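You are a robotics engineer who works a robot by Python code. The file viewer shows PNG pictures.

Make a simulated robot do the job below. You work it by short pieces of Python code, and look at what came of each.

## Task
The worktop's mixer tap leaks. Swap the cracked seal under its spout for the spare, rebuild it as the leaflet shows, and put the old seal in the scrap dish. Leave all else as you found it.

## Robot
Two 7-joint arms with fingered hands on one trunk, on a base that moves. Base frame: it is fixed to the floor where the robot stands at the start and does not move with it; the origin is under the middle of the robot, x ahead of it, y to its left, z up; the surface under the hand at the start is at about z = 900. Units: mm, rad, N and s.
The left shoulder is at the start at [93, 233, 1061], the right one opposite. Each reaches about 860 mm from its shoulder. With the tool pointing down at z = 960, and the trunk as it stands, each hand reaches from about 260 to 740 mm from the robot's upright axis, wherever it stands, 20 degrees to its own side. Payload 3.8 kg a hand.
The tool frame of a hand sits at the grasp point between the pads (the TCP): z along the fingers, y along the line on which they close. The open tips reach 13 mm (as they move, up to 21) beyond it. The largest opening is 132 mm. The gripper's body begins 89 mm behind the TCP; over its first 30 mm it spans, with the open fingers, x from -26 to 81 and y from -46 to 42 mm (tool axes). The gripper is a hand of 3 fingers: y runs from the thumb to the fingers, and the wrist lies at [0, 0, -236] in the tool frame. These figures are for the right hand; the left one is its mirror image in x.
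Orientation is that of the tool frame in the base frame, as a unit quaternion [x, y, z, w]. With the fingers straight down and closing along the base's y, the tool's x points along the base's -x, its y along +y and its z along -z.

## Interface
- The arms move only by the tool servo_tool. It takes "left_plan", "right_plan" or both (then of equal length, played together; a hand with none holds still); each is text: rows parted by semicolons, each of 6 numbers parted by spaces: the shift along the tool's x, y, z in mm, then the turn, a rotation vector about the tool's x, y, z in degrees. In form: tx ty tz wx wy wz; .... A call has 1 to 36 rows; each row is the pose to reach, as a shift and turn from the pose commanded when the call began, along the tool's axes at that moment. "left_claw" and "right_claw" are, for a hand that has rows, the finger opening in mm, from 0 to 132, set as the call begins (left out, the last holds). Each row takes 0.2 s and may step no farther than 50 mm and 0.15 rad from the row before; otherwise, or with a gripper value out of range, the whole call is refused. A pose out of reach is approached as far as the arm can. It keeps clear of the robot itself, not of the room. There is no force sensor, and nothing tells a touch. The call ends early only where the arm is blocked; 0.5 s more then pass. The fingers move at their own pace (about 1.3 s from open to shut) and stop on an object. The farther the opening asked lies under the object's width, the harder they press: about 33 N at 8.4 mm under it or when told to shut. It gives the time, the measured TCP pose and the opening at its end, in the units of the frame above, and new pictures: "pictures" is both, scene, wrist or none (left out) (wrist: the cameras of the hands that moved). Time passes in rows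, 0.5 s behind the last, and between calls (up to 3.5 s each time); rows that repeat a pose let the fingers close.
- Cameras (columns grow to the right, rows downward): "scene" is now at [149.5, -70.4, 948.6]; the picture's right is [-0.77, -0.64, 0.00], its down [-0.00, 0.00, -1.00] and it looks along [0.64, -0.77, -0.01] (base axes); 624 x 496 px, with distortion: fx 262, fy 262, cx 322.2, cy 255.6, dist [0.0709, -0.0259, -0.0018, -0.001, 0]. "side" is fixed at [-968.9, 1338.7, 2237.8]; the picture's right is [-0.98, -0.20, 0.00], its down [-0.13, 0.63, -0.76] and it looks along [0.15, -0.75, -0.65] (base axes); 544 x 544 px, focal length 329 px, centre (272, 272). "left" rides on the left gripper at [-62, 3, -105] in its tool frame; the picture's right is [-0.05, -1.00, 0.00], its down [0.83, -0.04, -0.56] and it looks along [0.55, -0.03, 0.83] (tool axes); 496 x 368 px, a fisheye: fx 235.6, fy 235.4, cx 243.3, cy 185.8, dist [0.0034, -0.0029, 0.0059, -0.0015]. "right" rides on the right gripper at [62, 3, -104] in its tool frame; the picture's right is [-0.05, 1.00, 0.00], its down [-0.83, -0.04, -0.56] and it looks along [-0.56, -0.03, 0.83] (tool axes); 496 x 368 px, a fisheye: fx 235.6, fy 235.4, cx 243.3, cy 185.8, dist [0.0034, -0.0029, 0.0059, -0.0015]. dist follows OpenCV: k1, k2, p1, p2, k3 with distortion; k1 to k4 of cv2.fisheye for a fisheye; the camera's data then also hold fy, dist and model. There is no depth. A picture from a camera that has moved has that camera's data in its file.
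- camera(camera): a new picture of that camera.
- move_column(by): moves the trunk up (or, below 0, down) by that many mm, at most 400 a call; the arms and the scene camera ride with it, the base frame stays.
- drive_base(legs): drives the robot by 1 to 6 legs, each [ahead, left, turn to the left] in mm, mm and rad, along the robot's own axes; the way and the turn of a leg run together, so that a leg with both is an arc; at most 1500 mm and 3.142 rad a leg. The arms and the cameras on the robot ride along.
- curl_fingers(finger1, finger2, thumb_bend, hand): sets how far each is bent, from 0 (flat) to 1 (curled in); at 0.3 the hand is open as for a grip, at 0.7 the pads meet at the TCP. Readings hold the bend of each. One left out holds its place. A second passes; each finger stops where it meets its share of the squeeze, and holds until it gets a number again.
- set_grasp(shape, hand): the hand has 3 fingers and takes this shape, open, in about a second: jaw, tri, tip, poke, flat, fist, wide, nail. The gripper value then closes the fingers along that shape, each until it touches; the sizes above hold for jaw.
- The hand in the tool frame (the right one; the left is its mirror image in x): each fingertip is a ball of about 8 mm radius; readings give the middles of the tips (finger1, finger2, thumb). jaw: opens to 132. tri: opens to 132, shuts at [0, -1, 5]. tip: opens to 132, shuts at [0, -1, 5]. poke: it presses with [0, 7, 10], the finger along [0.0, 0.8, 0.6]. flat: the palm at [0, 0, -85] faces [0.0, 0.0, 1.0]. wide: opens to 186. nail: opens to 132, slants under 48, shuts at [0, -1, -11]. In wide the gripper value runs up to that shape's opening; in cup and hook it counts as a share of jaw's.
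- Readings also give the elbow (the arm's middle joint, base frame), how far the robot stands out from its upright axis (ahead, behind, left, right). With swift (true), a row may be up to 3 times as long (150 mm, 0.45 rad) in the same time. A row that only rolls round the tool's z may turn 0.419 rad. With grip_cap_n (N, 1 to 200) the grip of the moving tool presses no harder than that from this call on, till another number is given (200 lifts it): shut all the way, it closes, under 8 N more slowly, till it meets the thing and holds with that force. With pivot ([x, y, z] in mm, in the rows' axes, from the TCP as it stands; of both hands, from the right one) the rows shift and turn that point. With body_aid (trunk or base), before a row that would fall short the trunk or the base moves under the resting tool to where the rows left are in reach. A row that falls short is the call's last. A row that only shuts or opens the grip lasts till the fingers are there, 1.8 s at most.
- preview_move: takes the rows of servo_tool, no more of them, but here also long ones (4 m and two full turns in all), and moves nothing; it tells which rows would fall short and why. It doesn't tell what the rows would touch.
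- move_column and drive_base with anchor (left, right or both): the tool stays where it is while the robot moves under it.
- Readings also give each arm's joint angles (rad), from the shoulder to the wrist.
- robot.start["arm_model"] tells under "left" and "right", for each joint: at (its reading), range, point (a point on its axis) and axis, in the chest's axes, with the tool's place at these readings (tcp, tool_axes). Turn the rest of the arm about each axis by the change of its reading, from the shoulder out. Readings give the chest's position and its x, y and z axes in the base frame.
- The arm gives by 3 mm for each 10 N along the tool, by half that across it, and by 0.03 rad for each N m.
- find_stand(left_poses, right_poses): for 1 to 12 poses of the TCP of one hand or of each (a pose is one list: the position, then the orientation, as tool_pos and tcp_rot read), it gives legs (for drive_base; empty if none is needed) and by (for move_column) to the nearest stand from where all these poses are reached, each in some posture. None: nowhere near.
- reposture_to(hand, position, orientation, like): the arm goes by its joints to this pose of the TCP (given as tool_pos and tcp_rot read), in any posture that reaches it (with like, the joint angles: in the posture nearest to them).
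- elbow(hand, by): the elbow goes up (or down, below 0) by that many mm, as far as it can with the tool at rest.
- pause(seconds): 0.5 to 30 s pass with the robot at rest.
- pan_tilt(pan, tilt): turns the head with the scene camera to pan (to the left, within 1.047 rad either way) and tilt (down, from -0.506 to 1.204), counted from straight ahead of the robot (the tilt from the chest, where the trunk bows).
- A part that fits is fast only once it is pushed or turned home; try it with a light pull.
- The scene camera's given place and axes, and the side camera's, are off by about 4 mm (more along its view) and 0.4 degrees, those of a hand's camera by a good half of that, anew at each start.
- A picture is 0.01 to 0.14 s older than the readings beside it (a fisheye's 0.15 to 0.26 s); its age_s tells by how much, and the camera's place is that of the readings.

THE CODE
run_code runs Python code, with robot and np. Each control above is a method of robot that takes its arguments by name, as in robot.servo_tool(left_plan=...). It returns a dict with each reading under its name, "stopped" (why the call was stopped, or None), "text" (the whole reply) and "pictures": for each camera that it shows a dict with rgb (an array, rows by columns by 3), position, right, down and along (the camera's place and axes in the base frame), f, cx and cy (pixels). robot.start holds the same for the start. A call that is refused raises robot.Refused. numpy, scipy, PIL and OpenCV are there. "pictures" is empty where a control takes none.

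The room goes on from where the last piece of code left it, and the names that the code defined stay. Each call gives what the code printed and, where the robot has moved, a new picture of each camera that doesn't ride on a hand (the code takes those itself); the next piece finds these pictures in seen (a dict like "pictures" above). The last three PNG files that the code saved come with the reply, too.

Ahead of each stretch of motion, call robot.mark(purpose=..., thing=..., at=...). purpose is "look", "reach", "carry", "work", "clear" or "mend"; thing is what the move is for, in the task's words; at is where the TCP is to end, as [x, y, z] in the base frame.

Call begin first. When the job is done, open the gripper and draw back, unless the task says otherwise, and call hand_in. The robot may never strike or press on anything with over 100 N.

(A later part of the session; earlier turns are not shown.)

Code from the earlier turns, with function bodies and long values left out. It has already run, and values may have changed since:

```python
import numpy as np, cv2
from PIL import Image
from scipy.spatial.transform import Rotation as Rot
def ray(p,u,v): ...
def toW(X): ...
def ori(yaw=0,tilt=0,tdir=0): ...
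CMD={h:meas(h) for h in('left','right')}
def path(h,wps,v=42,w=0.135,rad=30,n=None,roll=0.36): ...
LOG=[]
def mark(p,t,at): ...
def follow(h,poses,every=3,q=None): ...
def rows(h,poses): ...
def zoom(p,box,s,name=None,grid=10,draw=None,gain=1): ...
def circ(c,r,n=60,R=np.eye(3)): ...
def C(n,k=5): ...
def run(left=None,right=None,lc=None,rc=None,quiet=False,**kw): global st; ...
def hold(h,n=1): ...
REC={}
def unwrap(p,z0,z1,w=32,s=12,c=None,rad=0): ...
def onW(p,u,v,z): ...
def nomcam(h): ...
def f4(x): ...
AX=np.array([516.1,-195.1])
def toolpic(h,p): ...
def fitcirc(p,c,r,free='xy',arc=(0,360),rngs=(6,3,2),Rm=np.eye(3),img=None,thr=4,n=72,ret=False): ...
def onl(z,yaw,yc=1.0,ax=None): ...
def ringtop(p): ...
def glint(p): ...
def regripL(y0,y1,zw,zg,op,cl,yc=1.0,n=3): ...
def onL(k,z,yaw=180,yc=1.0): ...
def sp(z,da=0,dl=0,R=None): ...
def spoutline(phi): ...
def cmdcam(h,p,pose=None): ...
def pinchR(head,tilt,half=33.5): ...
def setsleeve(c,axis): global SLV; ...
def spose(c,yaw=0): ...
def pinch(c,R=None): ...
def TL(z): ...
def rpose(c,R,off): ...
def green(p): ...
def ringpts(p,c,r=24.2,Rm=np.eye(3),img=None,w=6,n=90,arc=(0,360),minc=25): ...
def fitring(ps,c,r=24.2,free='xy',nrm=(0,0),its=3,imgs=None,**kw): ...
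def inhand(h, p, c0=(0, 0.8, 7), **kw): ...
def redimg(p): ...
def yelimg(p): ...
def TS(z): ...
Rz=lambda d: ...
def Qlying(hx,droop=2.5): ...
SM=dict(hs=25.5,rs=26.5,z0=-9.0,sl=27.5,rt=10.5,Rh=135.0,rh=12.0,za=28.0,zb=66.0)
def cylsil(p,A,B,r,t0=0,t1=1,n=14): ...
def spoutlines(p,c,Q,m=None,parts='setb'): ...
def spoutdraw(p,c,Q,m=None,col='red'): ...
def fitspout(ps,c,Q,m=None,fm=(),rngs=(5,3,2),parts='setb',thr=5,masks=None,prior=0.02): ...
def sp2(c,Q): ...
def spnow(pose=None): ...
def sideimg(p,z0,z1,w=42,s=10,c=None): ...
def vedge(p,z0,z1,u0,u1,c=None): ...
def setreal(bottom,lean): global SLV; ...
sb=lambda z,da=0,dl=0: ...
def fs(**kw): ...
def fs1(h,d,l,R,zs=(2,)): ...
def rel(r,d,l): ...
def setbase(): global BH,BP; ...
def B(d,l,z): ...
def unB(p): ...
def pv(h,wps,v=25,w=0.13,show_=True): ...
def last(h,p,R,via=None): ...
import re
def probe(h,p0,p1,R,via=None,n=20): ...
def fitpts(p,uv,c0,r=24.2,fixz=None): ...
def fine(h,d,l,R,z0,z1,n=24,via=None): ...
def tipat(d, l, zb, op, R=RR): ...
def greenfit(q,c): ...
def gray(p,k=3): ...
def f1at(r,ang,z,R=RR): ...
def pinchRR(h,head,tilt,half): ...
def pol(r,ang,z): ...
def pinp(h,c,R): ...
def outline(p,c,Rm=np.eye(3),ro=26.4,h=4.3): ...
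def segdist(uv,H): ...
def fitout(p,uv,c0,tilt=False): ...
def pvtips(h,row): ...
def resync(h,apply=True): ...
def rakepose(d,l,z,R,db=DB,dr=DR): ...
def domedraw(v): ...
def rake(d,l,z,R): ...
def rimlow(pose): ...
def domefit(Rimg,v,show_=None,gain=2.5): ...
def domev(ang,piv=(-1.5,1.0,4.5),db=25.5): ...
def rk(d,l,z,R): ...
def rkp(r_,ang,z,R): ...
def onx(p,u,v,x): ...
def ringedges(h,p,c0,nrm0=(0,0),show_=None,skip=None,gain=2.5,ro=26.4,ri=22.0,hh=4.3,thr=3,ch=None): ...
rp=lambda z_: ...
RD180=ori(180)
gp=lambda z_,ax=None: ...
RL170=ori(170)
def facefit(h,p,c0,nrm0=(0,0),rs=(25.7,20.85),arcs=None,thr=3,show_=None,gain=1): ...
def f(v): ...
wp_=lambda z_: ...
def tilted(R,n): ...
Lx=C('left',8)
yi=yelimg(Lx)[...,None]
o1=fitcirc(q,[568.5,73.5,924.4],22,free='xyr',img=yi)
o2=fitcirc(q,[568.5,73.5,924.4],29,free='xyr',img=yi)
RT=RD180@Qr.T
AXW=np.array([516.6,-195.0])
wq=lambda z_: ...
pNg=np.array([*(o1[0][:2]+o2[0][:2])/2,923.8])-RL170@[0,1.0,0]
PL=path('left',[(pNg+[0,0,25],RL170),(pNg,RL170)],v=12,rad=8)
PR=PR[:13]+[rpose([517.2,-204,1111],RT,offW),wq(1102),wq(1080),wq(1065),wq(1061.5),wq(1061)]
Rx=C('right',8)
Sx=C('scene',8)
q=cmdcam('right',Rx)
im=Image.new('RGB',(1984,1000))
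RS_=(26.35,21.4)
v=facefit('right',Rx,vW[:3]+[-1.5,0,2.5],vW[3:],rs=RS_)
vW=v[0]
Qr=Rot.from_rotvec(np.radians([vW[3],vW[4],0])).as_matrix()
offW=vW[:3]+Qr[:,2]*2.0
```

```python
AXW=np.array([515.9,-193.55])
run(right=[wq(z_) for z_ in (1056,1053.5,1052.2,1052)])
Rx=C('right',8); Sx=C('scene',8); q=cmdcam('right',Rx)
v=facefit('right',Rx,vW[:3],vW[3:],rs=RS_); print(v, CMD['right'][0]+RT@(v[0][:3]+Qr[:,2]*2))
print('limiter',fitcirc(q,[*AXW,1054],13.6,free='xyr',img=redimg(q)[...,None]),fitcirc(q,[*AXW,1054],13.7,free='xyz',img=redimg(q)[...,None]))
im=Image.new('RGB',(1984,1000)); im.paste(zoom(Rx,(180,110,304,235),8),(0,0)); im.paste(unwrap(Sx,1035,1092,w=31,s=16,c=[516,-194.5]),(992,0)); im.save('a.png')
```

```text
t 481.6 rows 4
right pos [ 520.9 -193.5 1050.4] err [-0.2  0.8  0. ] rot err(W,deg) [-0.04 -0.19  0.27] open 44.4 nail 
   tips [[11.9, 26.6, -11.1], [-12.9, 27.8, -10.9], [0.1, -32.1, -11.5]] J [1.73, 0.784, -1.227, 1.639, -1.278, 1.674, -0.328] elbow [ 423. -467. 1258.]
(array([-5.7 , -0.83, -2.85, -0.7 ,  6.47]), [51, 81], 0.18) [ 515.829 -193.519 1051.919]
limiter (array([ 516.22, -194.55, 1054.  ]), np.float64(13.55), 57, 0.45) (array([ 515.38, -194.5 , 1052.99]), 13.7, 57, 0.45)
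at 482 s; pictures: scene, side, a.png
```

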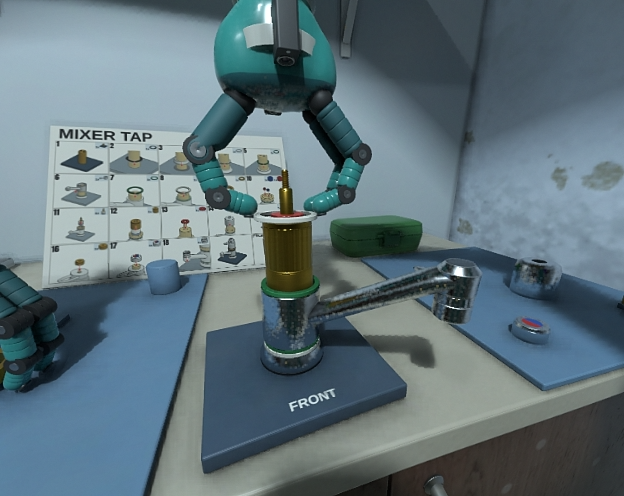

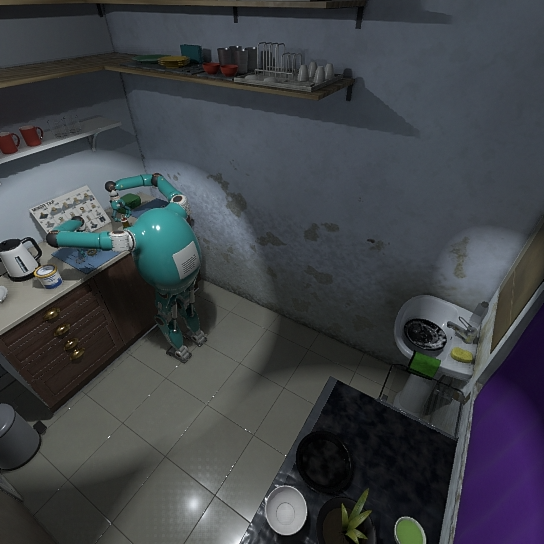

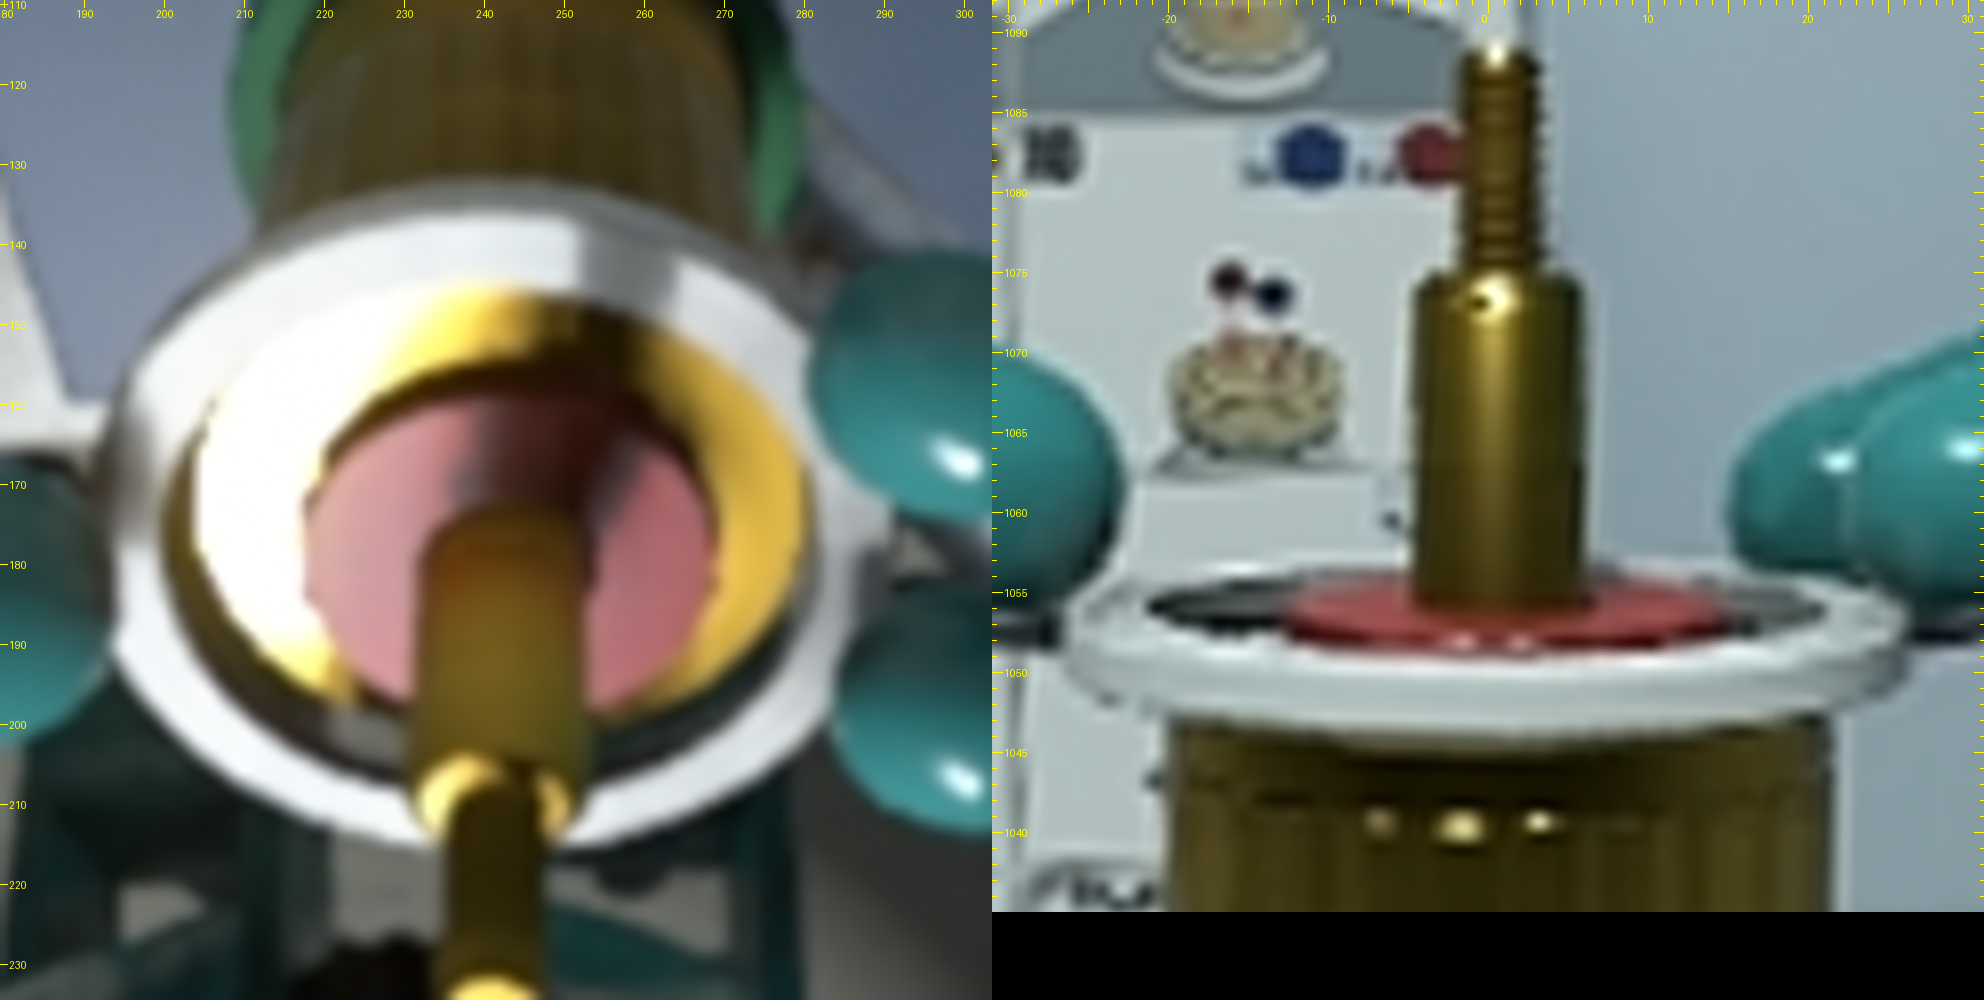

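```python
AXW=AXW+[0.4,-0.7]
run(right=[wq(z_) for z_ in (1052,1051,1049,1046.5,1043.5,1041,1040)])
Rx=C('right',8); Sx=C('scene',8); q=cmdcam('right',Rx)
print('limiter',fitcirc(q,[*AXW,1054],13.6,free='xyr',img=redimg(q)[...,None]))
im=Image.new('RGB',(1984,1000)); im.paste(zoom(Rx,(180,110,304,235),8),(0,0)); im.paste(unwrap(Sx,1020,1077,w=31,s=16,c=[516,-194.5]),(992,0)); im.save('a.png')
```

```text
t 483.2 rows 7
right pos [ 521.8 -194.3 1038.2] err [ 0.2  0.7 -0.2] rot err(W,deg) [-0.04 -0.19  0.27] open 43.7 nail 
   tips [[11.9, 26.6, -11.1], [-12.9, 27.8, -10.9], [0.1, -31.6, -11.1]] J [1.71, 0.784, -1.236, 1.651, -1.295, 1.656, -0.326] elbow [ 429. -472. 1250.]
limiter (array([ 518.22, -194.41, 1054.  ]), np.float64(13.26), 47, 0.29)
at 483 s; pictures: scene, side, a.png
```

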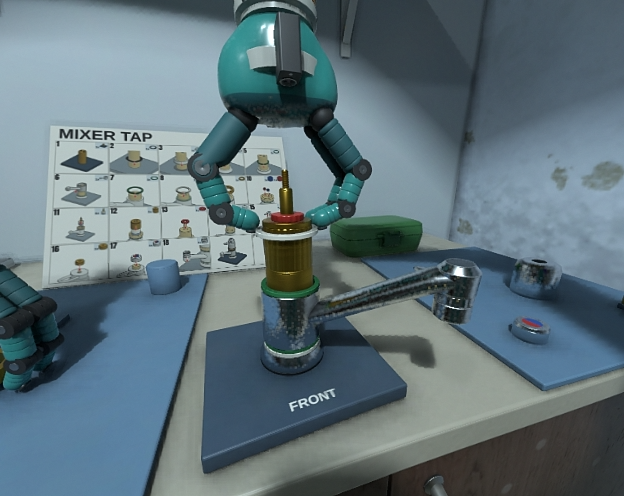

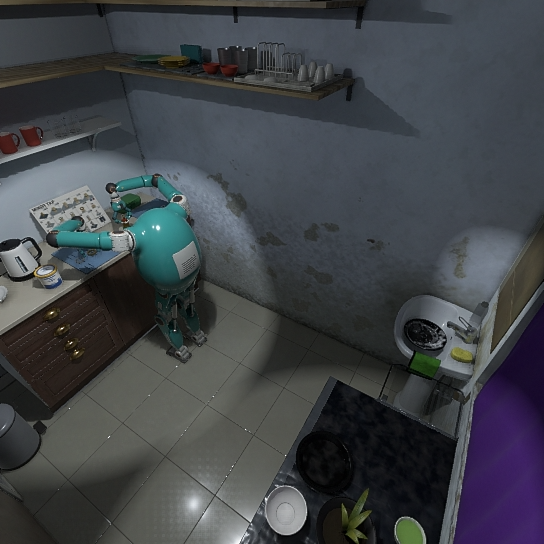

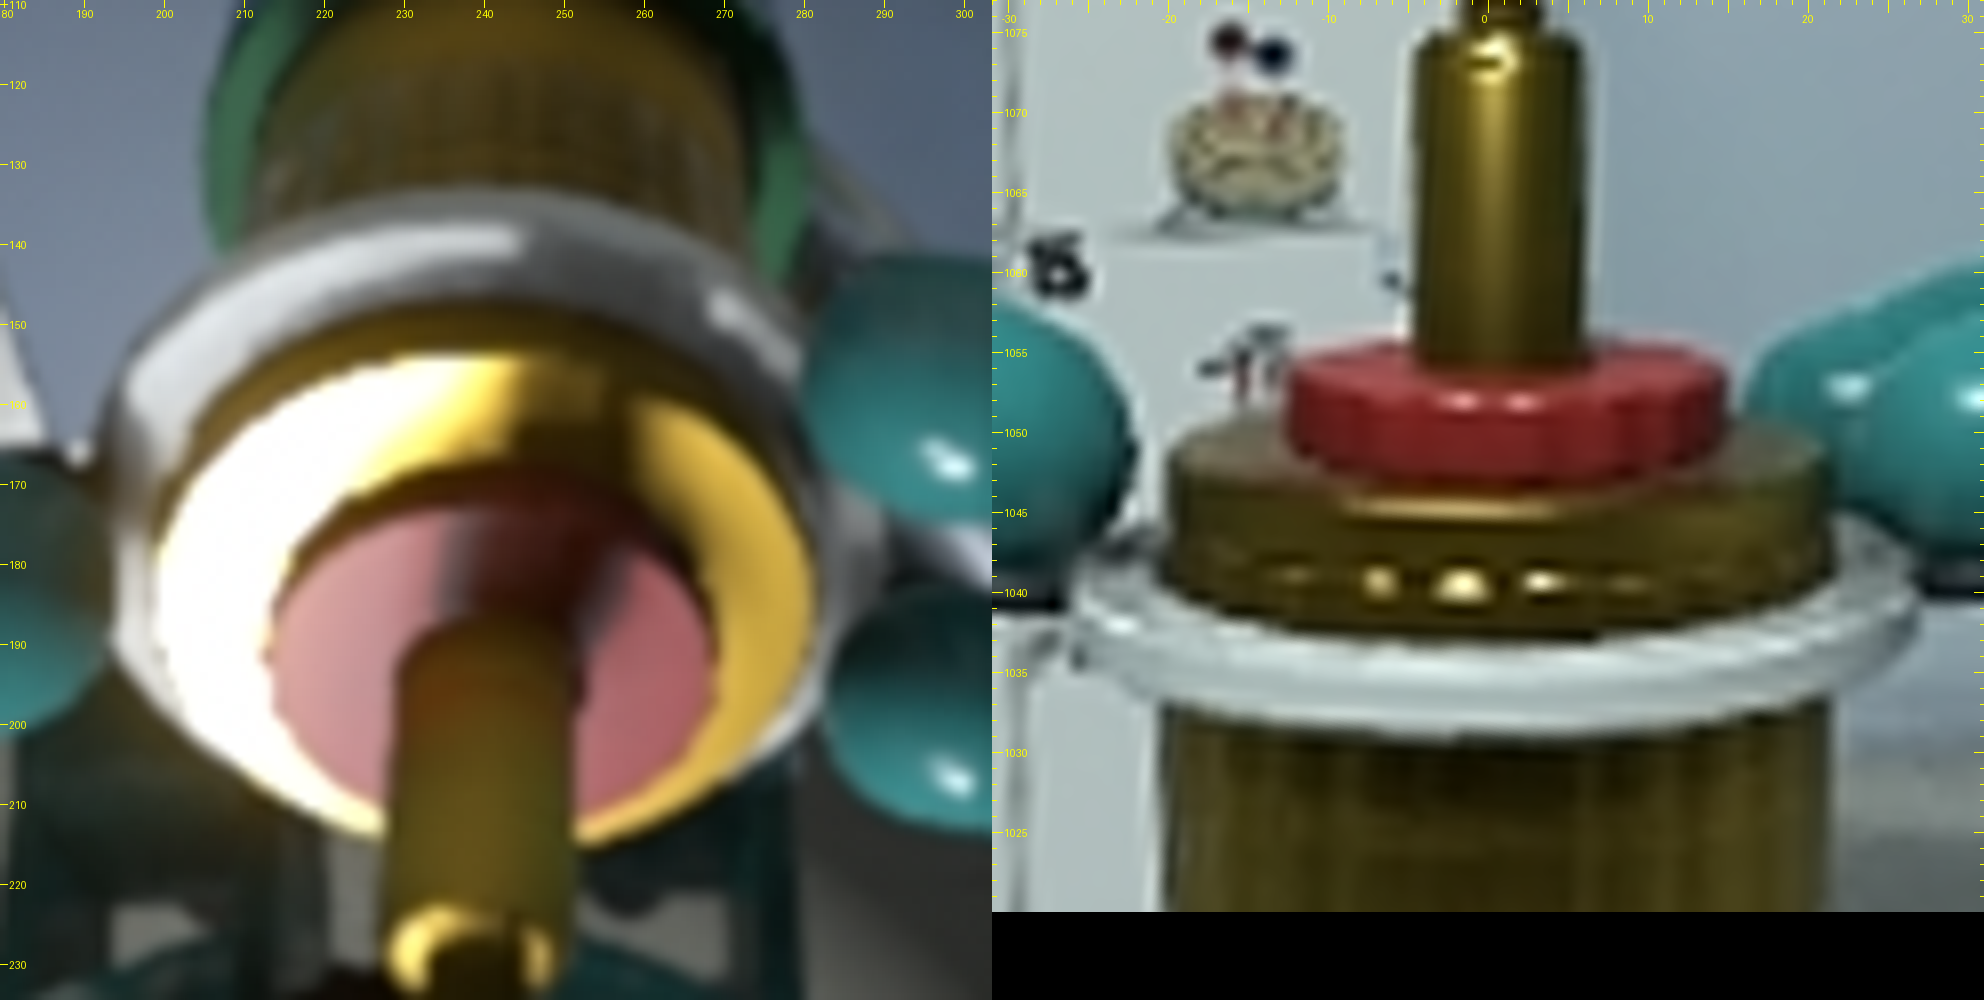

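```python
AXW=AXW+[0.3,-0.1]
run(right=[wq(z_) for z_ in (1037,1032,1026,1020,1015,1012)])
mark('clear','white ring',CMD['right'][0])
st=robot.set_grasp(shape='jaw',hand='right')
Sx=C('scene',8); unwrap(Sx,965,1025,w=36,s=16,c=[516,-194.5]).save('a.png')
```

```text
t 484.9 rows 6
right pos [ 520.7 -195.5 1009.7] err [-1.1 -0.4 -0.7] rot err(W,deg) [-0.04 -0.19  0.27] open 43.9 nail 
   tips [[11.9, 26.6, -11.1], [-12.9, 27.8, -10.9], [0.1, -31.6, -11.1]] J [1.667, 0.775, -1.258, 1.663, -1.339, 1.616, -0.328] elbow [ 426. -472. 1237.]
at 486 s; pictures: scene, side, a.png
```

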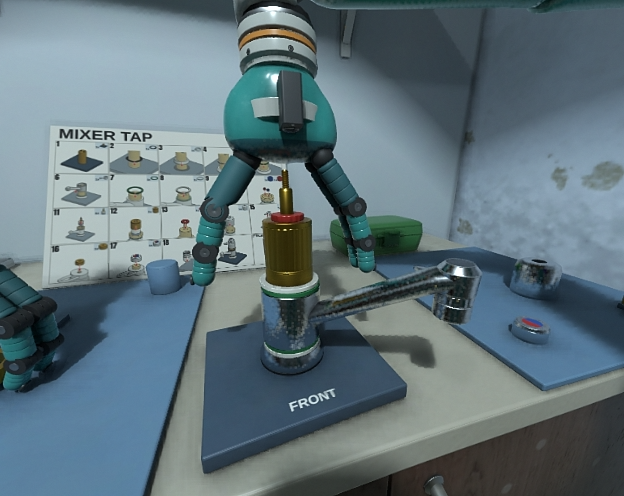

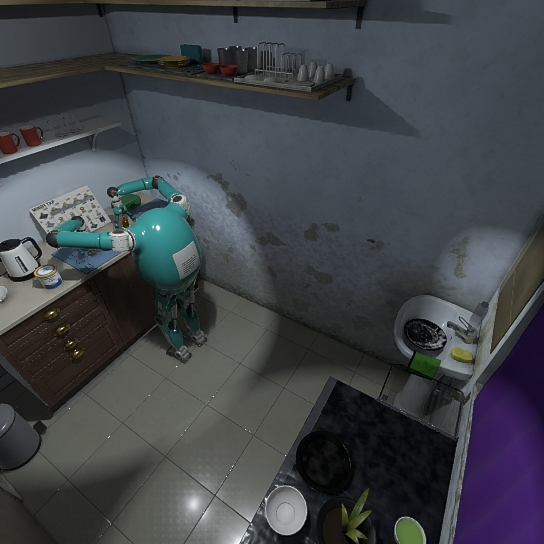

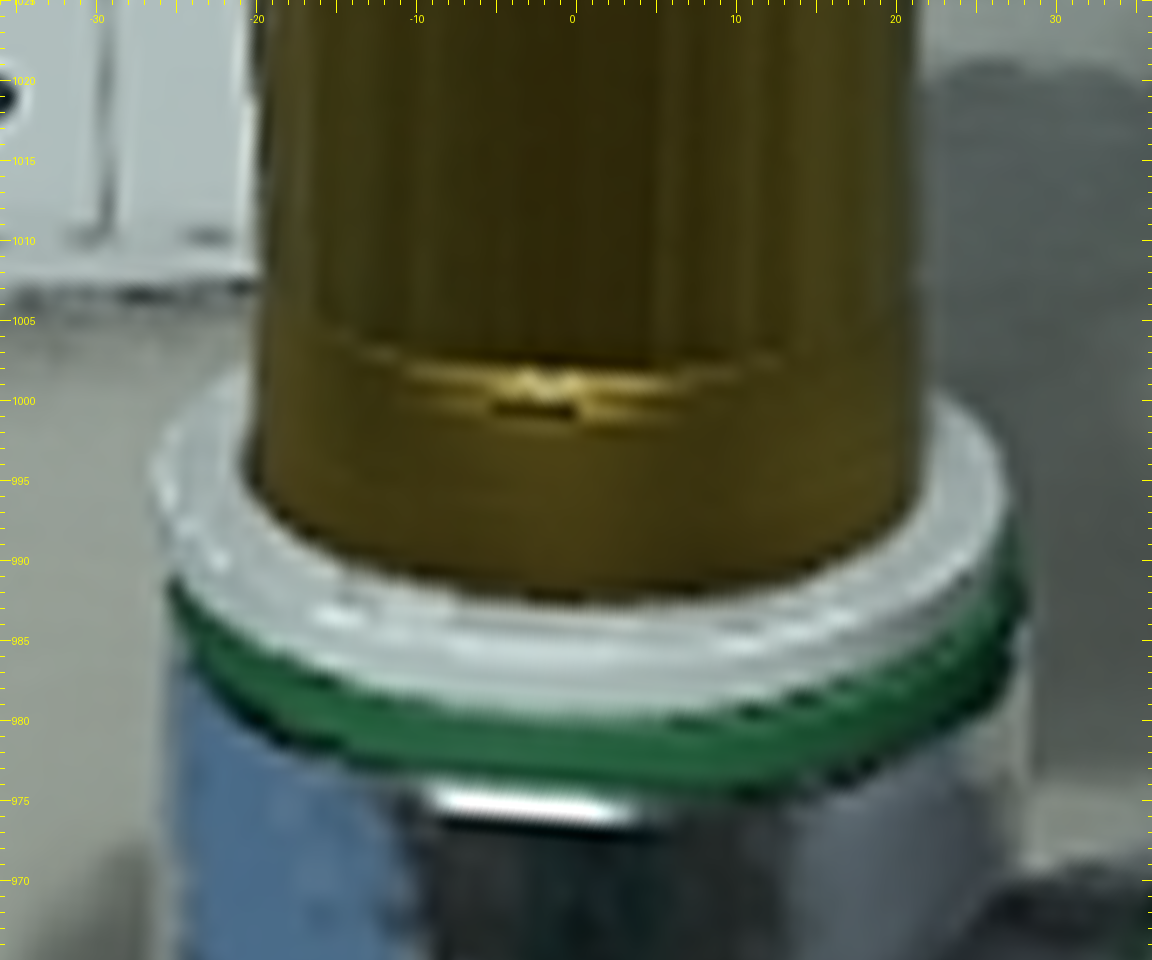

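```python
Rx=C('right',8)
im=Image.new('RGB',(1984,1000)); im.paste(zoom(Rx,(0,0,496,368),2,grid=50),(0,0)); im.paste(zoom(Sx,(400,230,524,355),8),(992,0)); im.save('a.png')
```

```text
at 486 s; pictures: a.png
```

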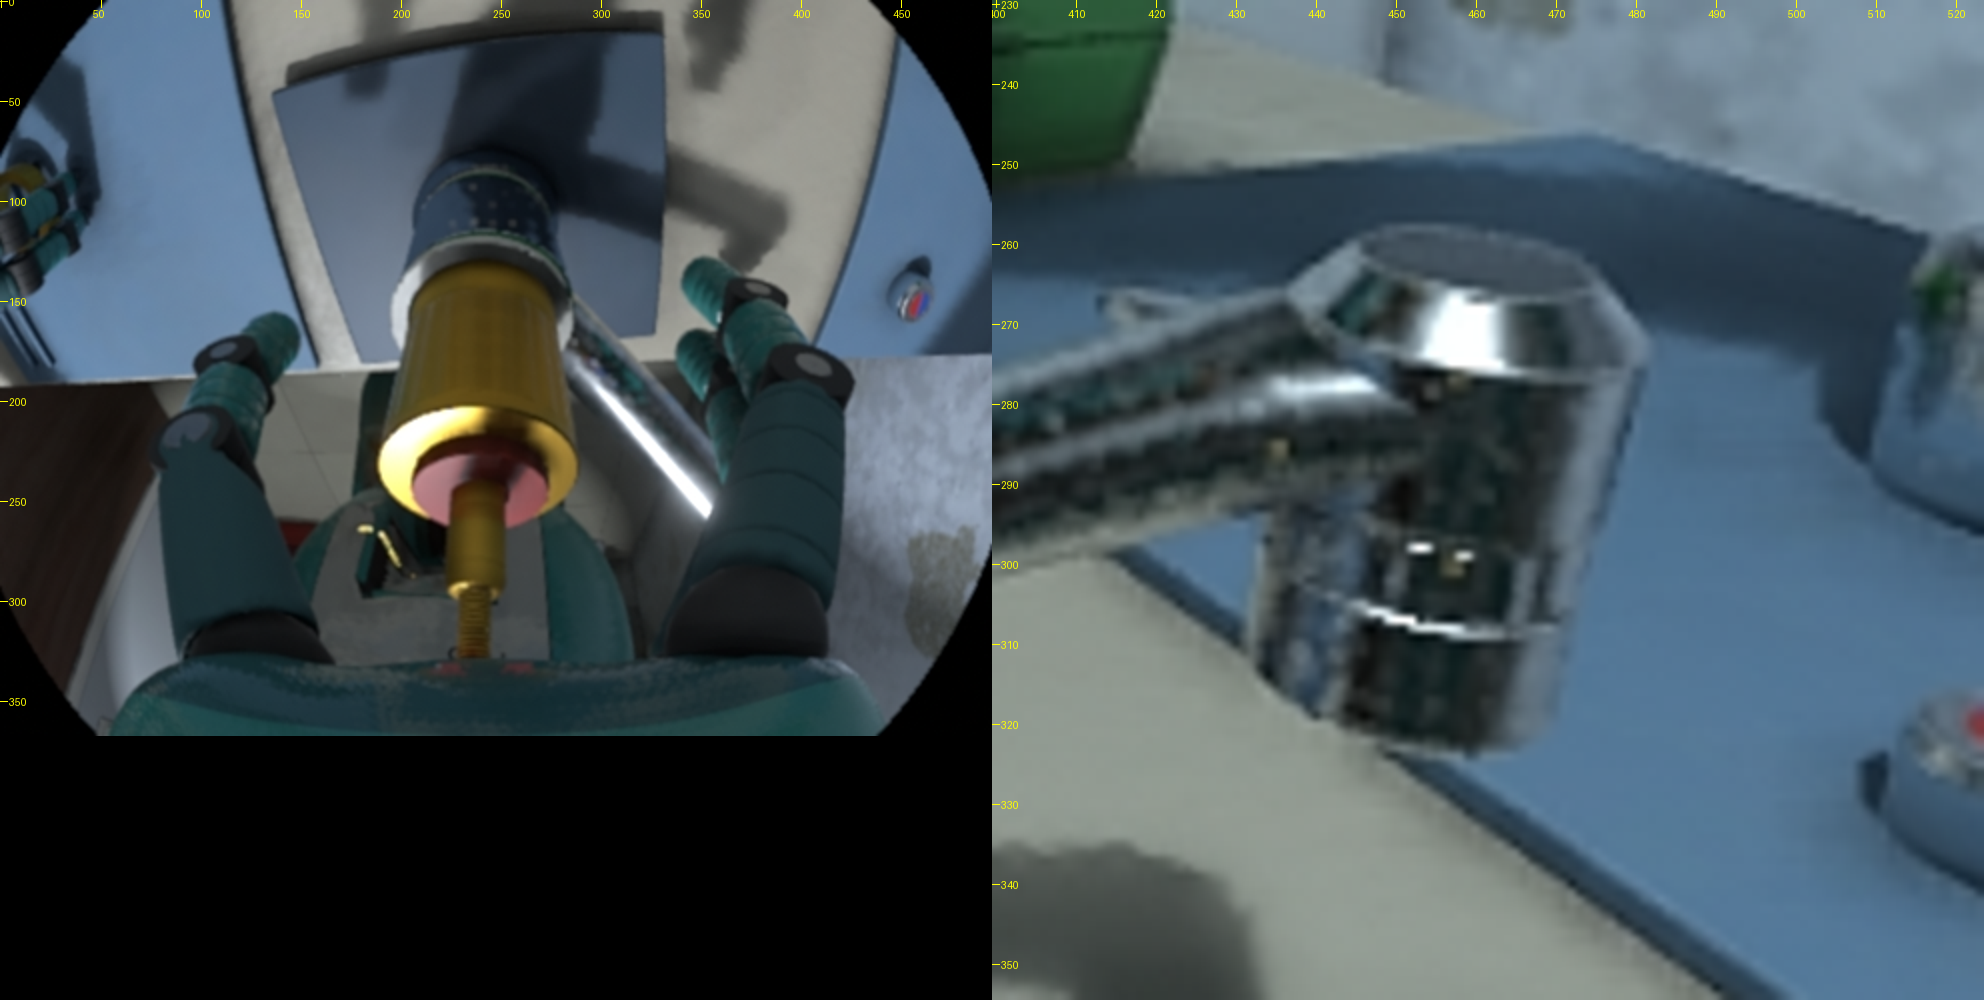

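```python
print(SM)
o,d=ray(Sx,460,262.3); o=toW(o); d=toW(d)
for s_ in range(150,200,8):
    X=o+d*s_; print(X.round(1),np.hypot(*(X[:2]-AX)).round(1),np.degrees(np.arctan2(*(X[:2]-AX)[::-1])).round(1)%360)
S_old=REC['cap_pick']['S']; print(toW(S_old['position']))
def head(phi,r_,z_): return np.array([AX[0]+r_*np.cos(np.radians(phi)),AX[1]+r_*np.sin(np.radians(phi)),z_])
im=Image.new('RGB',(1900,1000)); im.paste(zoom(S_old,(200,140,436,390),4,grid=20),(0,0)); im.paste(zoom(Sx,(250,140,486,390),4,grid=20),(950,0)); im.save('a.png')
```

```text
{'hs': 25, 'rs': 26.5, 'z0': -9.8, 'sl': 27.5, 'rt': 9.3, 'Rh': 131, 'rh': 12.0, 'za': 28.0, 'zb': 66.0}
[ 395.  -261.9 1043.1] 138.3 208.9
[ 400.4 -267.4 1040.8] 136.4 212.0
[ 405.8 -272.9 1038.5] 135.0 215.2
[ 411.1 -278.3 1036.2] 134.0 218.4
[ 416.5 -283.8 1033.8] 133.4 221.7
[ 421.8 -289.3 1031.5] 133.3 225.0
[ 427.2 -294.7 1029.2] 133.5 228.3
[ 289.644 -157.696 1080.715]
at 486 s; pictures: a.png
```

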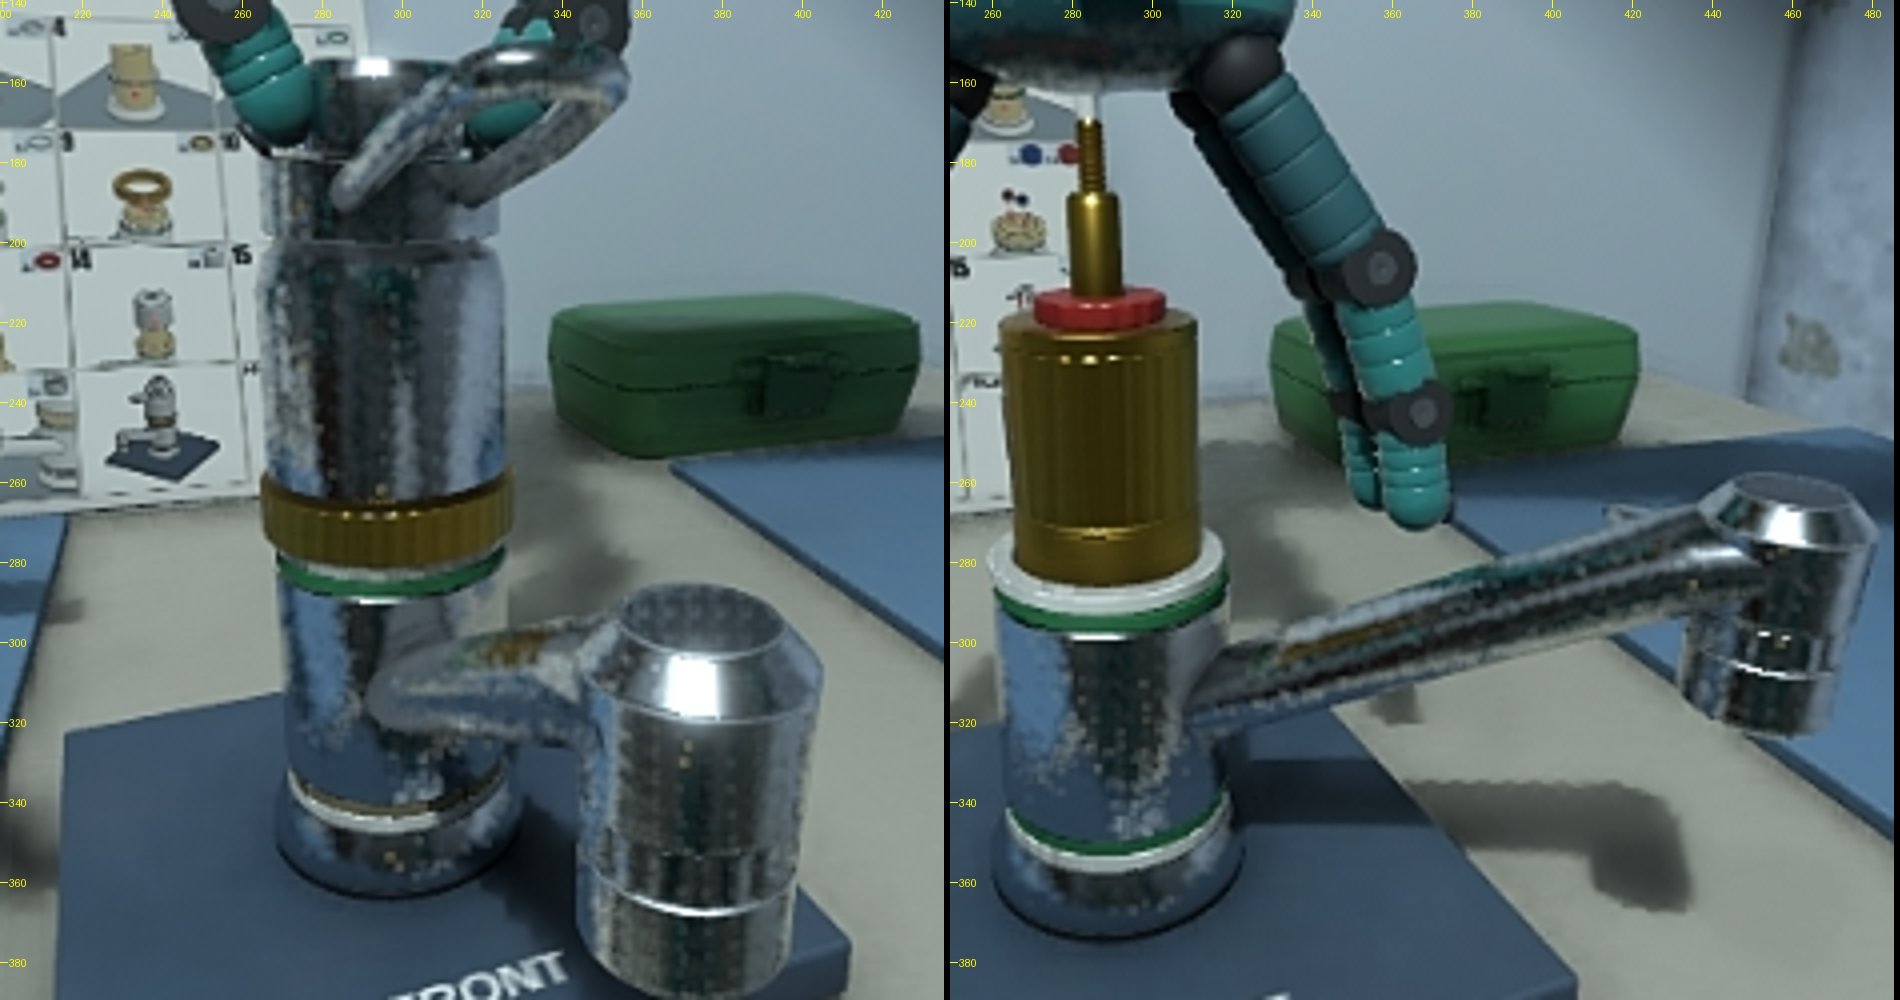

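```python
for z_ in (1029,1031,1033,1035):
    for nm_,pp_,uv_ in (('old',S_old,(375.5,293.5)),('now',Sx,(460,262.3))):
        X=onW(pp_,*uv_,z_); print(nm_,z_,X.round(1),np.hypot(*(X[:2]-AX)).round(1),(np.degrees(np.arctan2(*(X[:2]-AX)[::-1]))%360).round(1))
q=cmdcam('right',Rx)
zoom(q,(240,120,420,300),5,'a.png',draw=[(spoutline(215),'red'),(spoutline(220),'lime'),(spoutline(225),'cyan')])
```

```text
old 1029 [ 386.5 -209.  1029. ] 130.3 186.1
now 1029 [ 427.6 -295.2 1029. ] 133.6 228.5
old 1031 [ 382.8 -207.  1031. ] 133.9 185.1
now 1031 [ 423.  -290.5 1031. ] 133.3 225.7
old 1033 [ 379.  -205.1 1033. ] 137.4 184.2
now 1033 [ 418.4 -285.8 1033. ] 133.3 222.9
old 1035 [ 375.3 -203.1 1035. ] 141.1 183.2
now 1035 [ 413.8 -281.1 1035. ] 133.6 220.0
at 486 s; pictures: a.png
```

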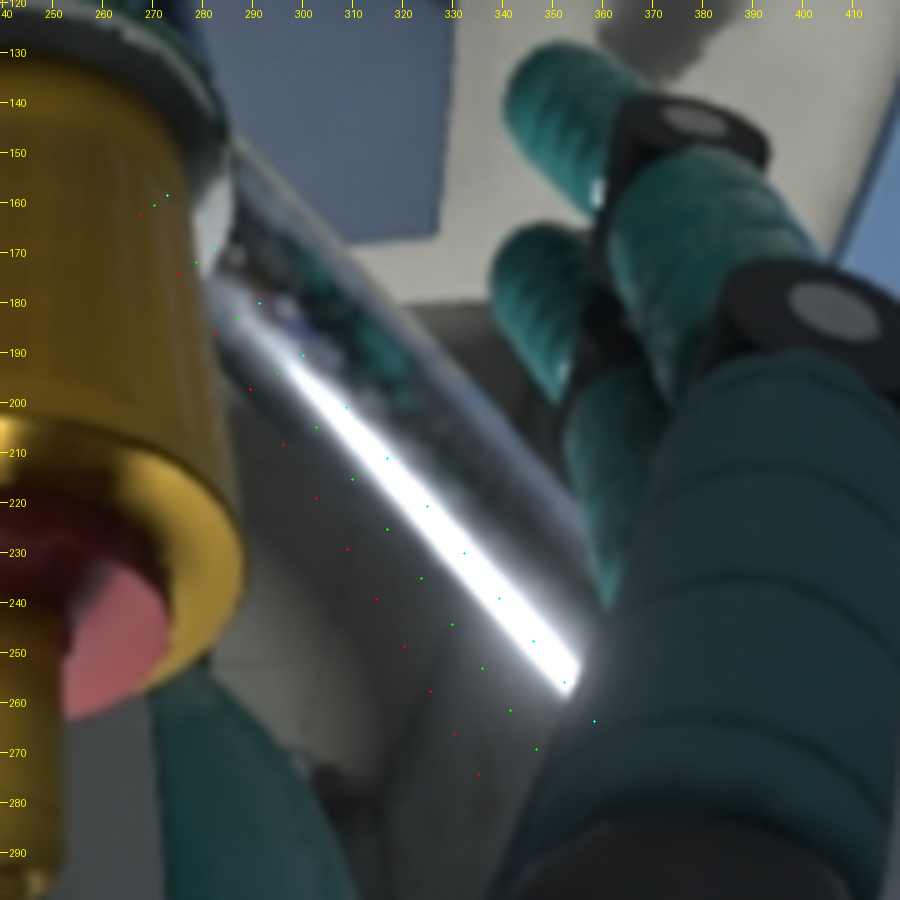

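```python
def sppose(phi,y_,z_=1020): 
    R_=ori(phi); return (head(phi,133.3,z_)-R_@[0,y_,0],R_)
yc_=46-16.7
wps=[(CMD['right'][0]+[-3,0,62],ori(186)),sppose(224,18,1072),sppose(226.5,18,1022)]
PR=path('right',wps,v=26,rad=22)
PR+=[sppose(226,yc_-4)]+[sppose(p_,yc_) for p_ in (224,220,215,209,203,197,192,188.5,186.3,185.3)]
PL=hold('left',3)+[(CMD['left'][0]+[0,0,z_],RL170) for z_ in (4,14,30,50,68,76)]
r=robot.preview_move(right_plan=rows('right',PR)); print(len(PR),r['text']); follow('right',PR,every=3)
for p_,R_ in PR[:12]: print(p_.round(),(p_+R_@[0,-47,4]).round())
```

```text
22 every row is in reach
right fingertips at the last pose, as now bent (base frame): [[287.0, -373.0, 1014.0], [264.0, -366.0, 1014.0], [313.0, -230.0, 1015.0]]
0 [ 1.69  0.78 -1.25  1.68 -1.34  1.63 -0.33] 0.0 [ 426. -472. 1242.]
3 [ 1.75  0.88 -1.18  1.86 -1.33  1.67 -0.43] 0.0 [ 411. -495. 1272.]
6 [ 1.69  1.05 -1.1   2.13 -1.27  1.67 -0.67] 0.0 [ 384. -544. 1271.]
9 [ 1.58  1.14 -1.1   2.3  -1.34  1.61 -0.85] 0.0 [ 366. -574. 1250.]
12 [ 1.58  1.1  -1.12  2.33 -1.37  1.59 -0.75] 0.0 [ 375. -564. 1244.]
15 [ 1.63  0.99 -1.15  2.33 -1.37  1.58 -0.37] 0.0 [ 396. -533. 1248.]
18 [ 1.7   0.85 -1.19  2.28 -1.38  1.56  0.01] 0.0 [ 417. -491. 1253.]
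21 [ 1.72  0.8  -1.21  2.24 -1.38  1.56  0.15] 0.0 [ 423. -474. 1255.]
[ 521. -195. 1021.] [ 520. -148. 1018.]
[ 520. -195. 1045.] [ 517. -148. 1042.]
[ 514. -199. 1067.] [ 509. -152. 1063.]
[ 497. -210. 1072.] [ 487. -165. 1068.]
[ 478. -224. 1072.] [ 462. -180. 1068.]
[ 458. -238. 1072.] [ 437. -196. 1068.]
[ 439. -252. 1072.] [ 413. -213. 1068.]
[ 420. -266. 1071.] [ 389. -230. 1067.]
[ 409. -276. 1057.] [ 376. -242. 1053.]
[ 410. -278. 1033.] [ 377. -246. 1029.]
[ 411. -279. 1022.] [ 377. -247. 1018.]
[ 405. -273. 1020.] [ 371. -241. 1016.]
at 486 s; pictures: scene, side
```

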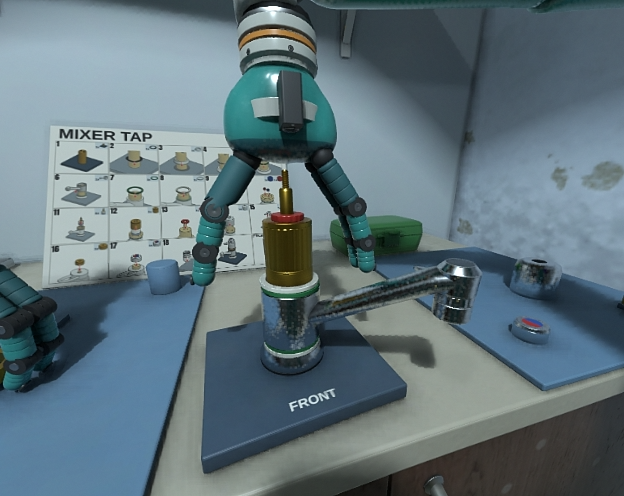

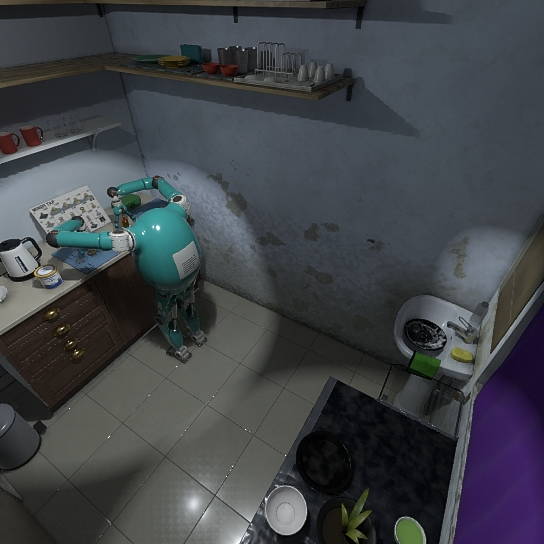

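```python
mark('work','spout',PR[-1][0])
run(left=PL,right=PR,lc=43,rc=76,grip_cap_n=200)
Sx=C('scene',8); Rx=C('right',6); Lx=C('left',8)
im=Image.new('RGB',(1984,1000)); im.paste(zoom(Sx,(200,160,448,410),4,grid=20,draw=[(circ(head(185.3,133.3,1030.7),8),'red')]),(0,0)); im.paste(zoom(Lx,(175,100,299,225),8),(992,0)); im.save('a.png')
```

```text
t 490.7 rows 22
left pos [567.7  76.1 999. ] err [-1.5 -0.1 -0.8] rot err(W,deg) [-0.12  0.1   0.07] open 44.4 jaw 
   tips [[-11.6, 31.3, 4.9], [11.7, 29.6, 5.0], [0.0, -30.8, 4.3]] J [1.698, 1.11, -1.454, 1.721, -1.37, 1.449, 2.344] elbow [ 370.  300. 1266.]
right pos [ 379.2 -178.6 1020.4] err [-1.4 -0.4  0.4] rot err(W,deg) [ 0.14 -0.09  0.22] open 75.2 jaw 
   tips [[11.9, 45.5, 5.5], [-12.7, 45.8, 4.3], [0.1, -46.9, 4.3]] J [1.723, 0.803, -1.21, 2.244, -1.379, 1.552, 0.147] elbow [ 424. -475. 1254.]
at 491 s; pictures: scene, side, a.png
```

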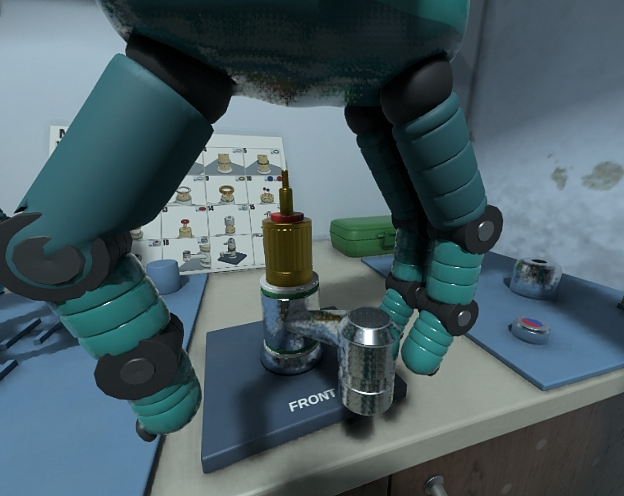

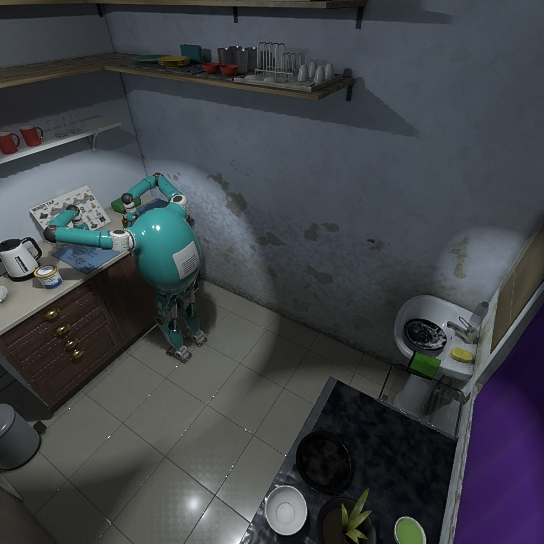

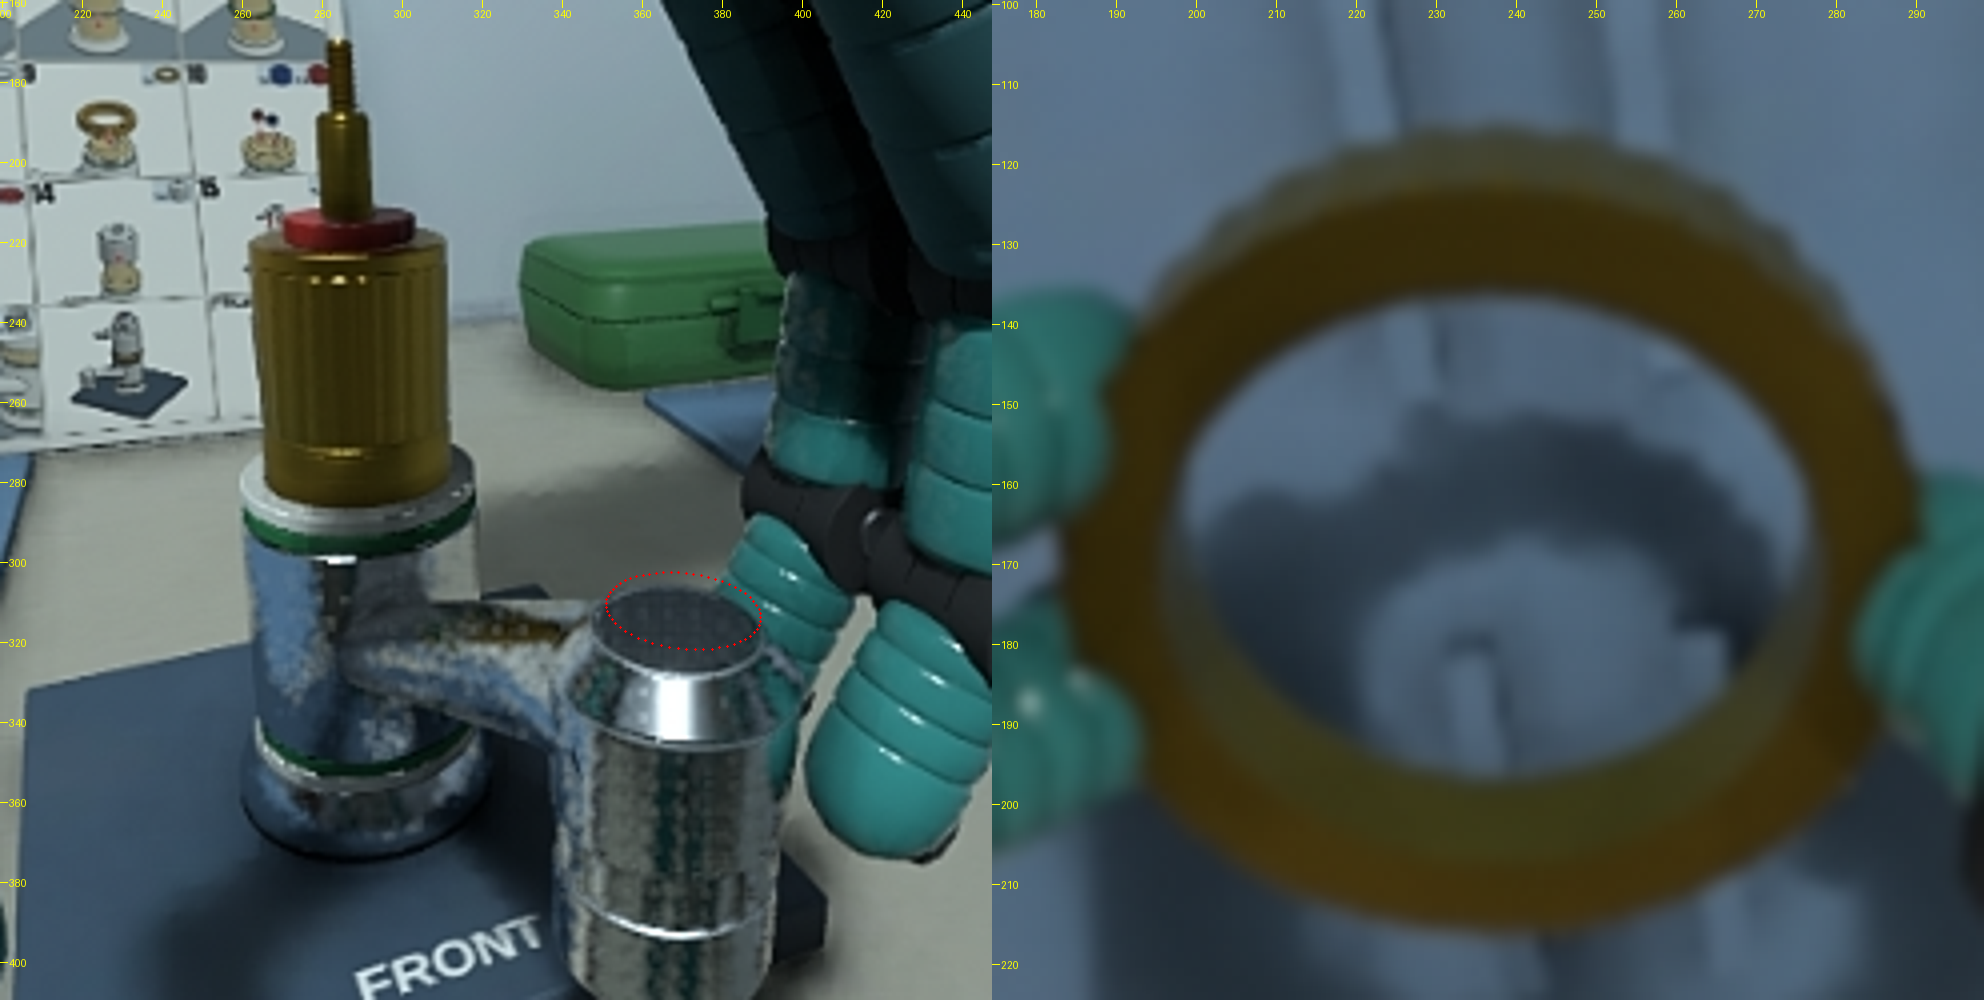

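```python
im=Image.new('RGB',(1984,1000)); im.paste(zoom(REC['rnut_up']['L'],(175,100,299,225),8),(0,0)); im.paste(zoom(Lx,(175,100,299,225),8,gain=1.5),(992,0)); im.save('a.png')
for t in LOG:
    m=re.search(r'^t: ([\d.]+)',t); o=re.search(r'left_opening: ([\d.]+)',t); z=re.search(r'left_tool_pos: \[(.*)\]',t)
    if m and 95<float(m.group(1))<175 and 40<float(o.group(1))<60: print(m.group(1),o.group(1),z.group(1),re.search(r'left_fingertips: (.*)',t).group(1))
```

```text
at 491 s; pictures: a.png
```

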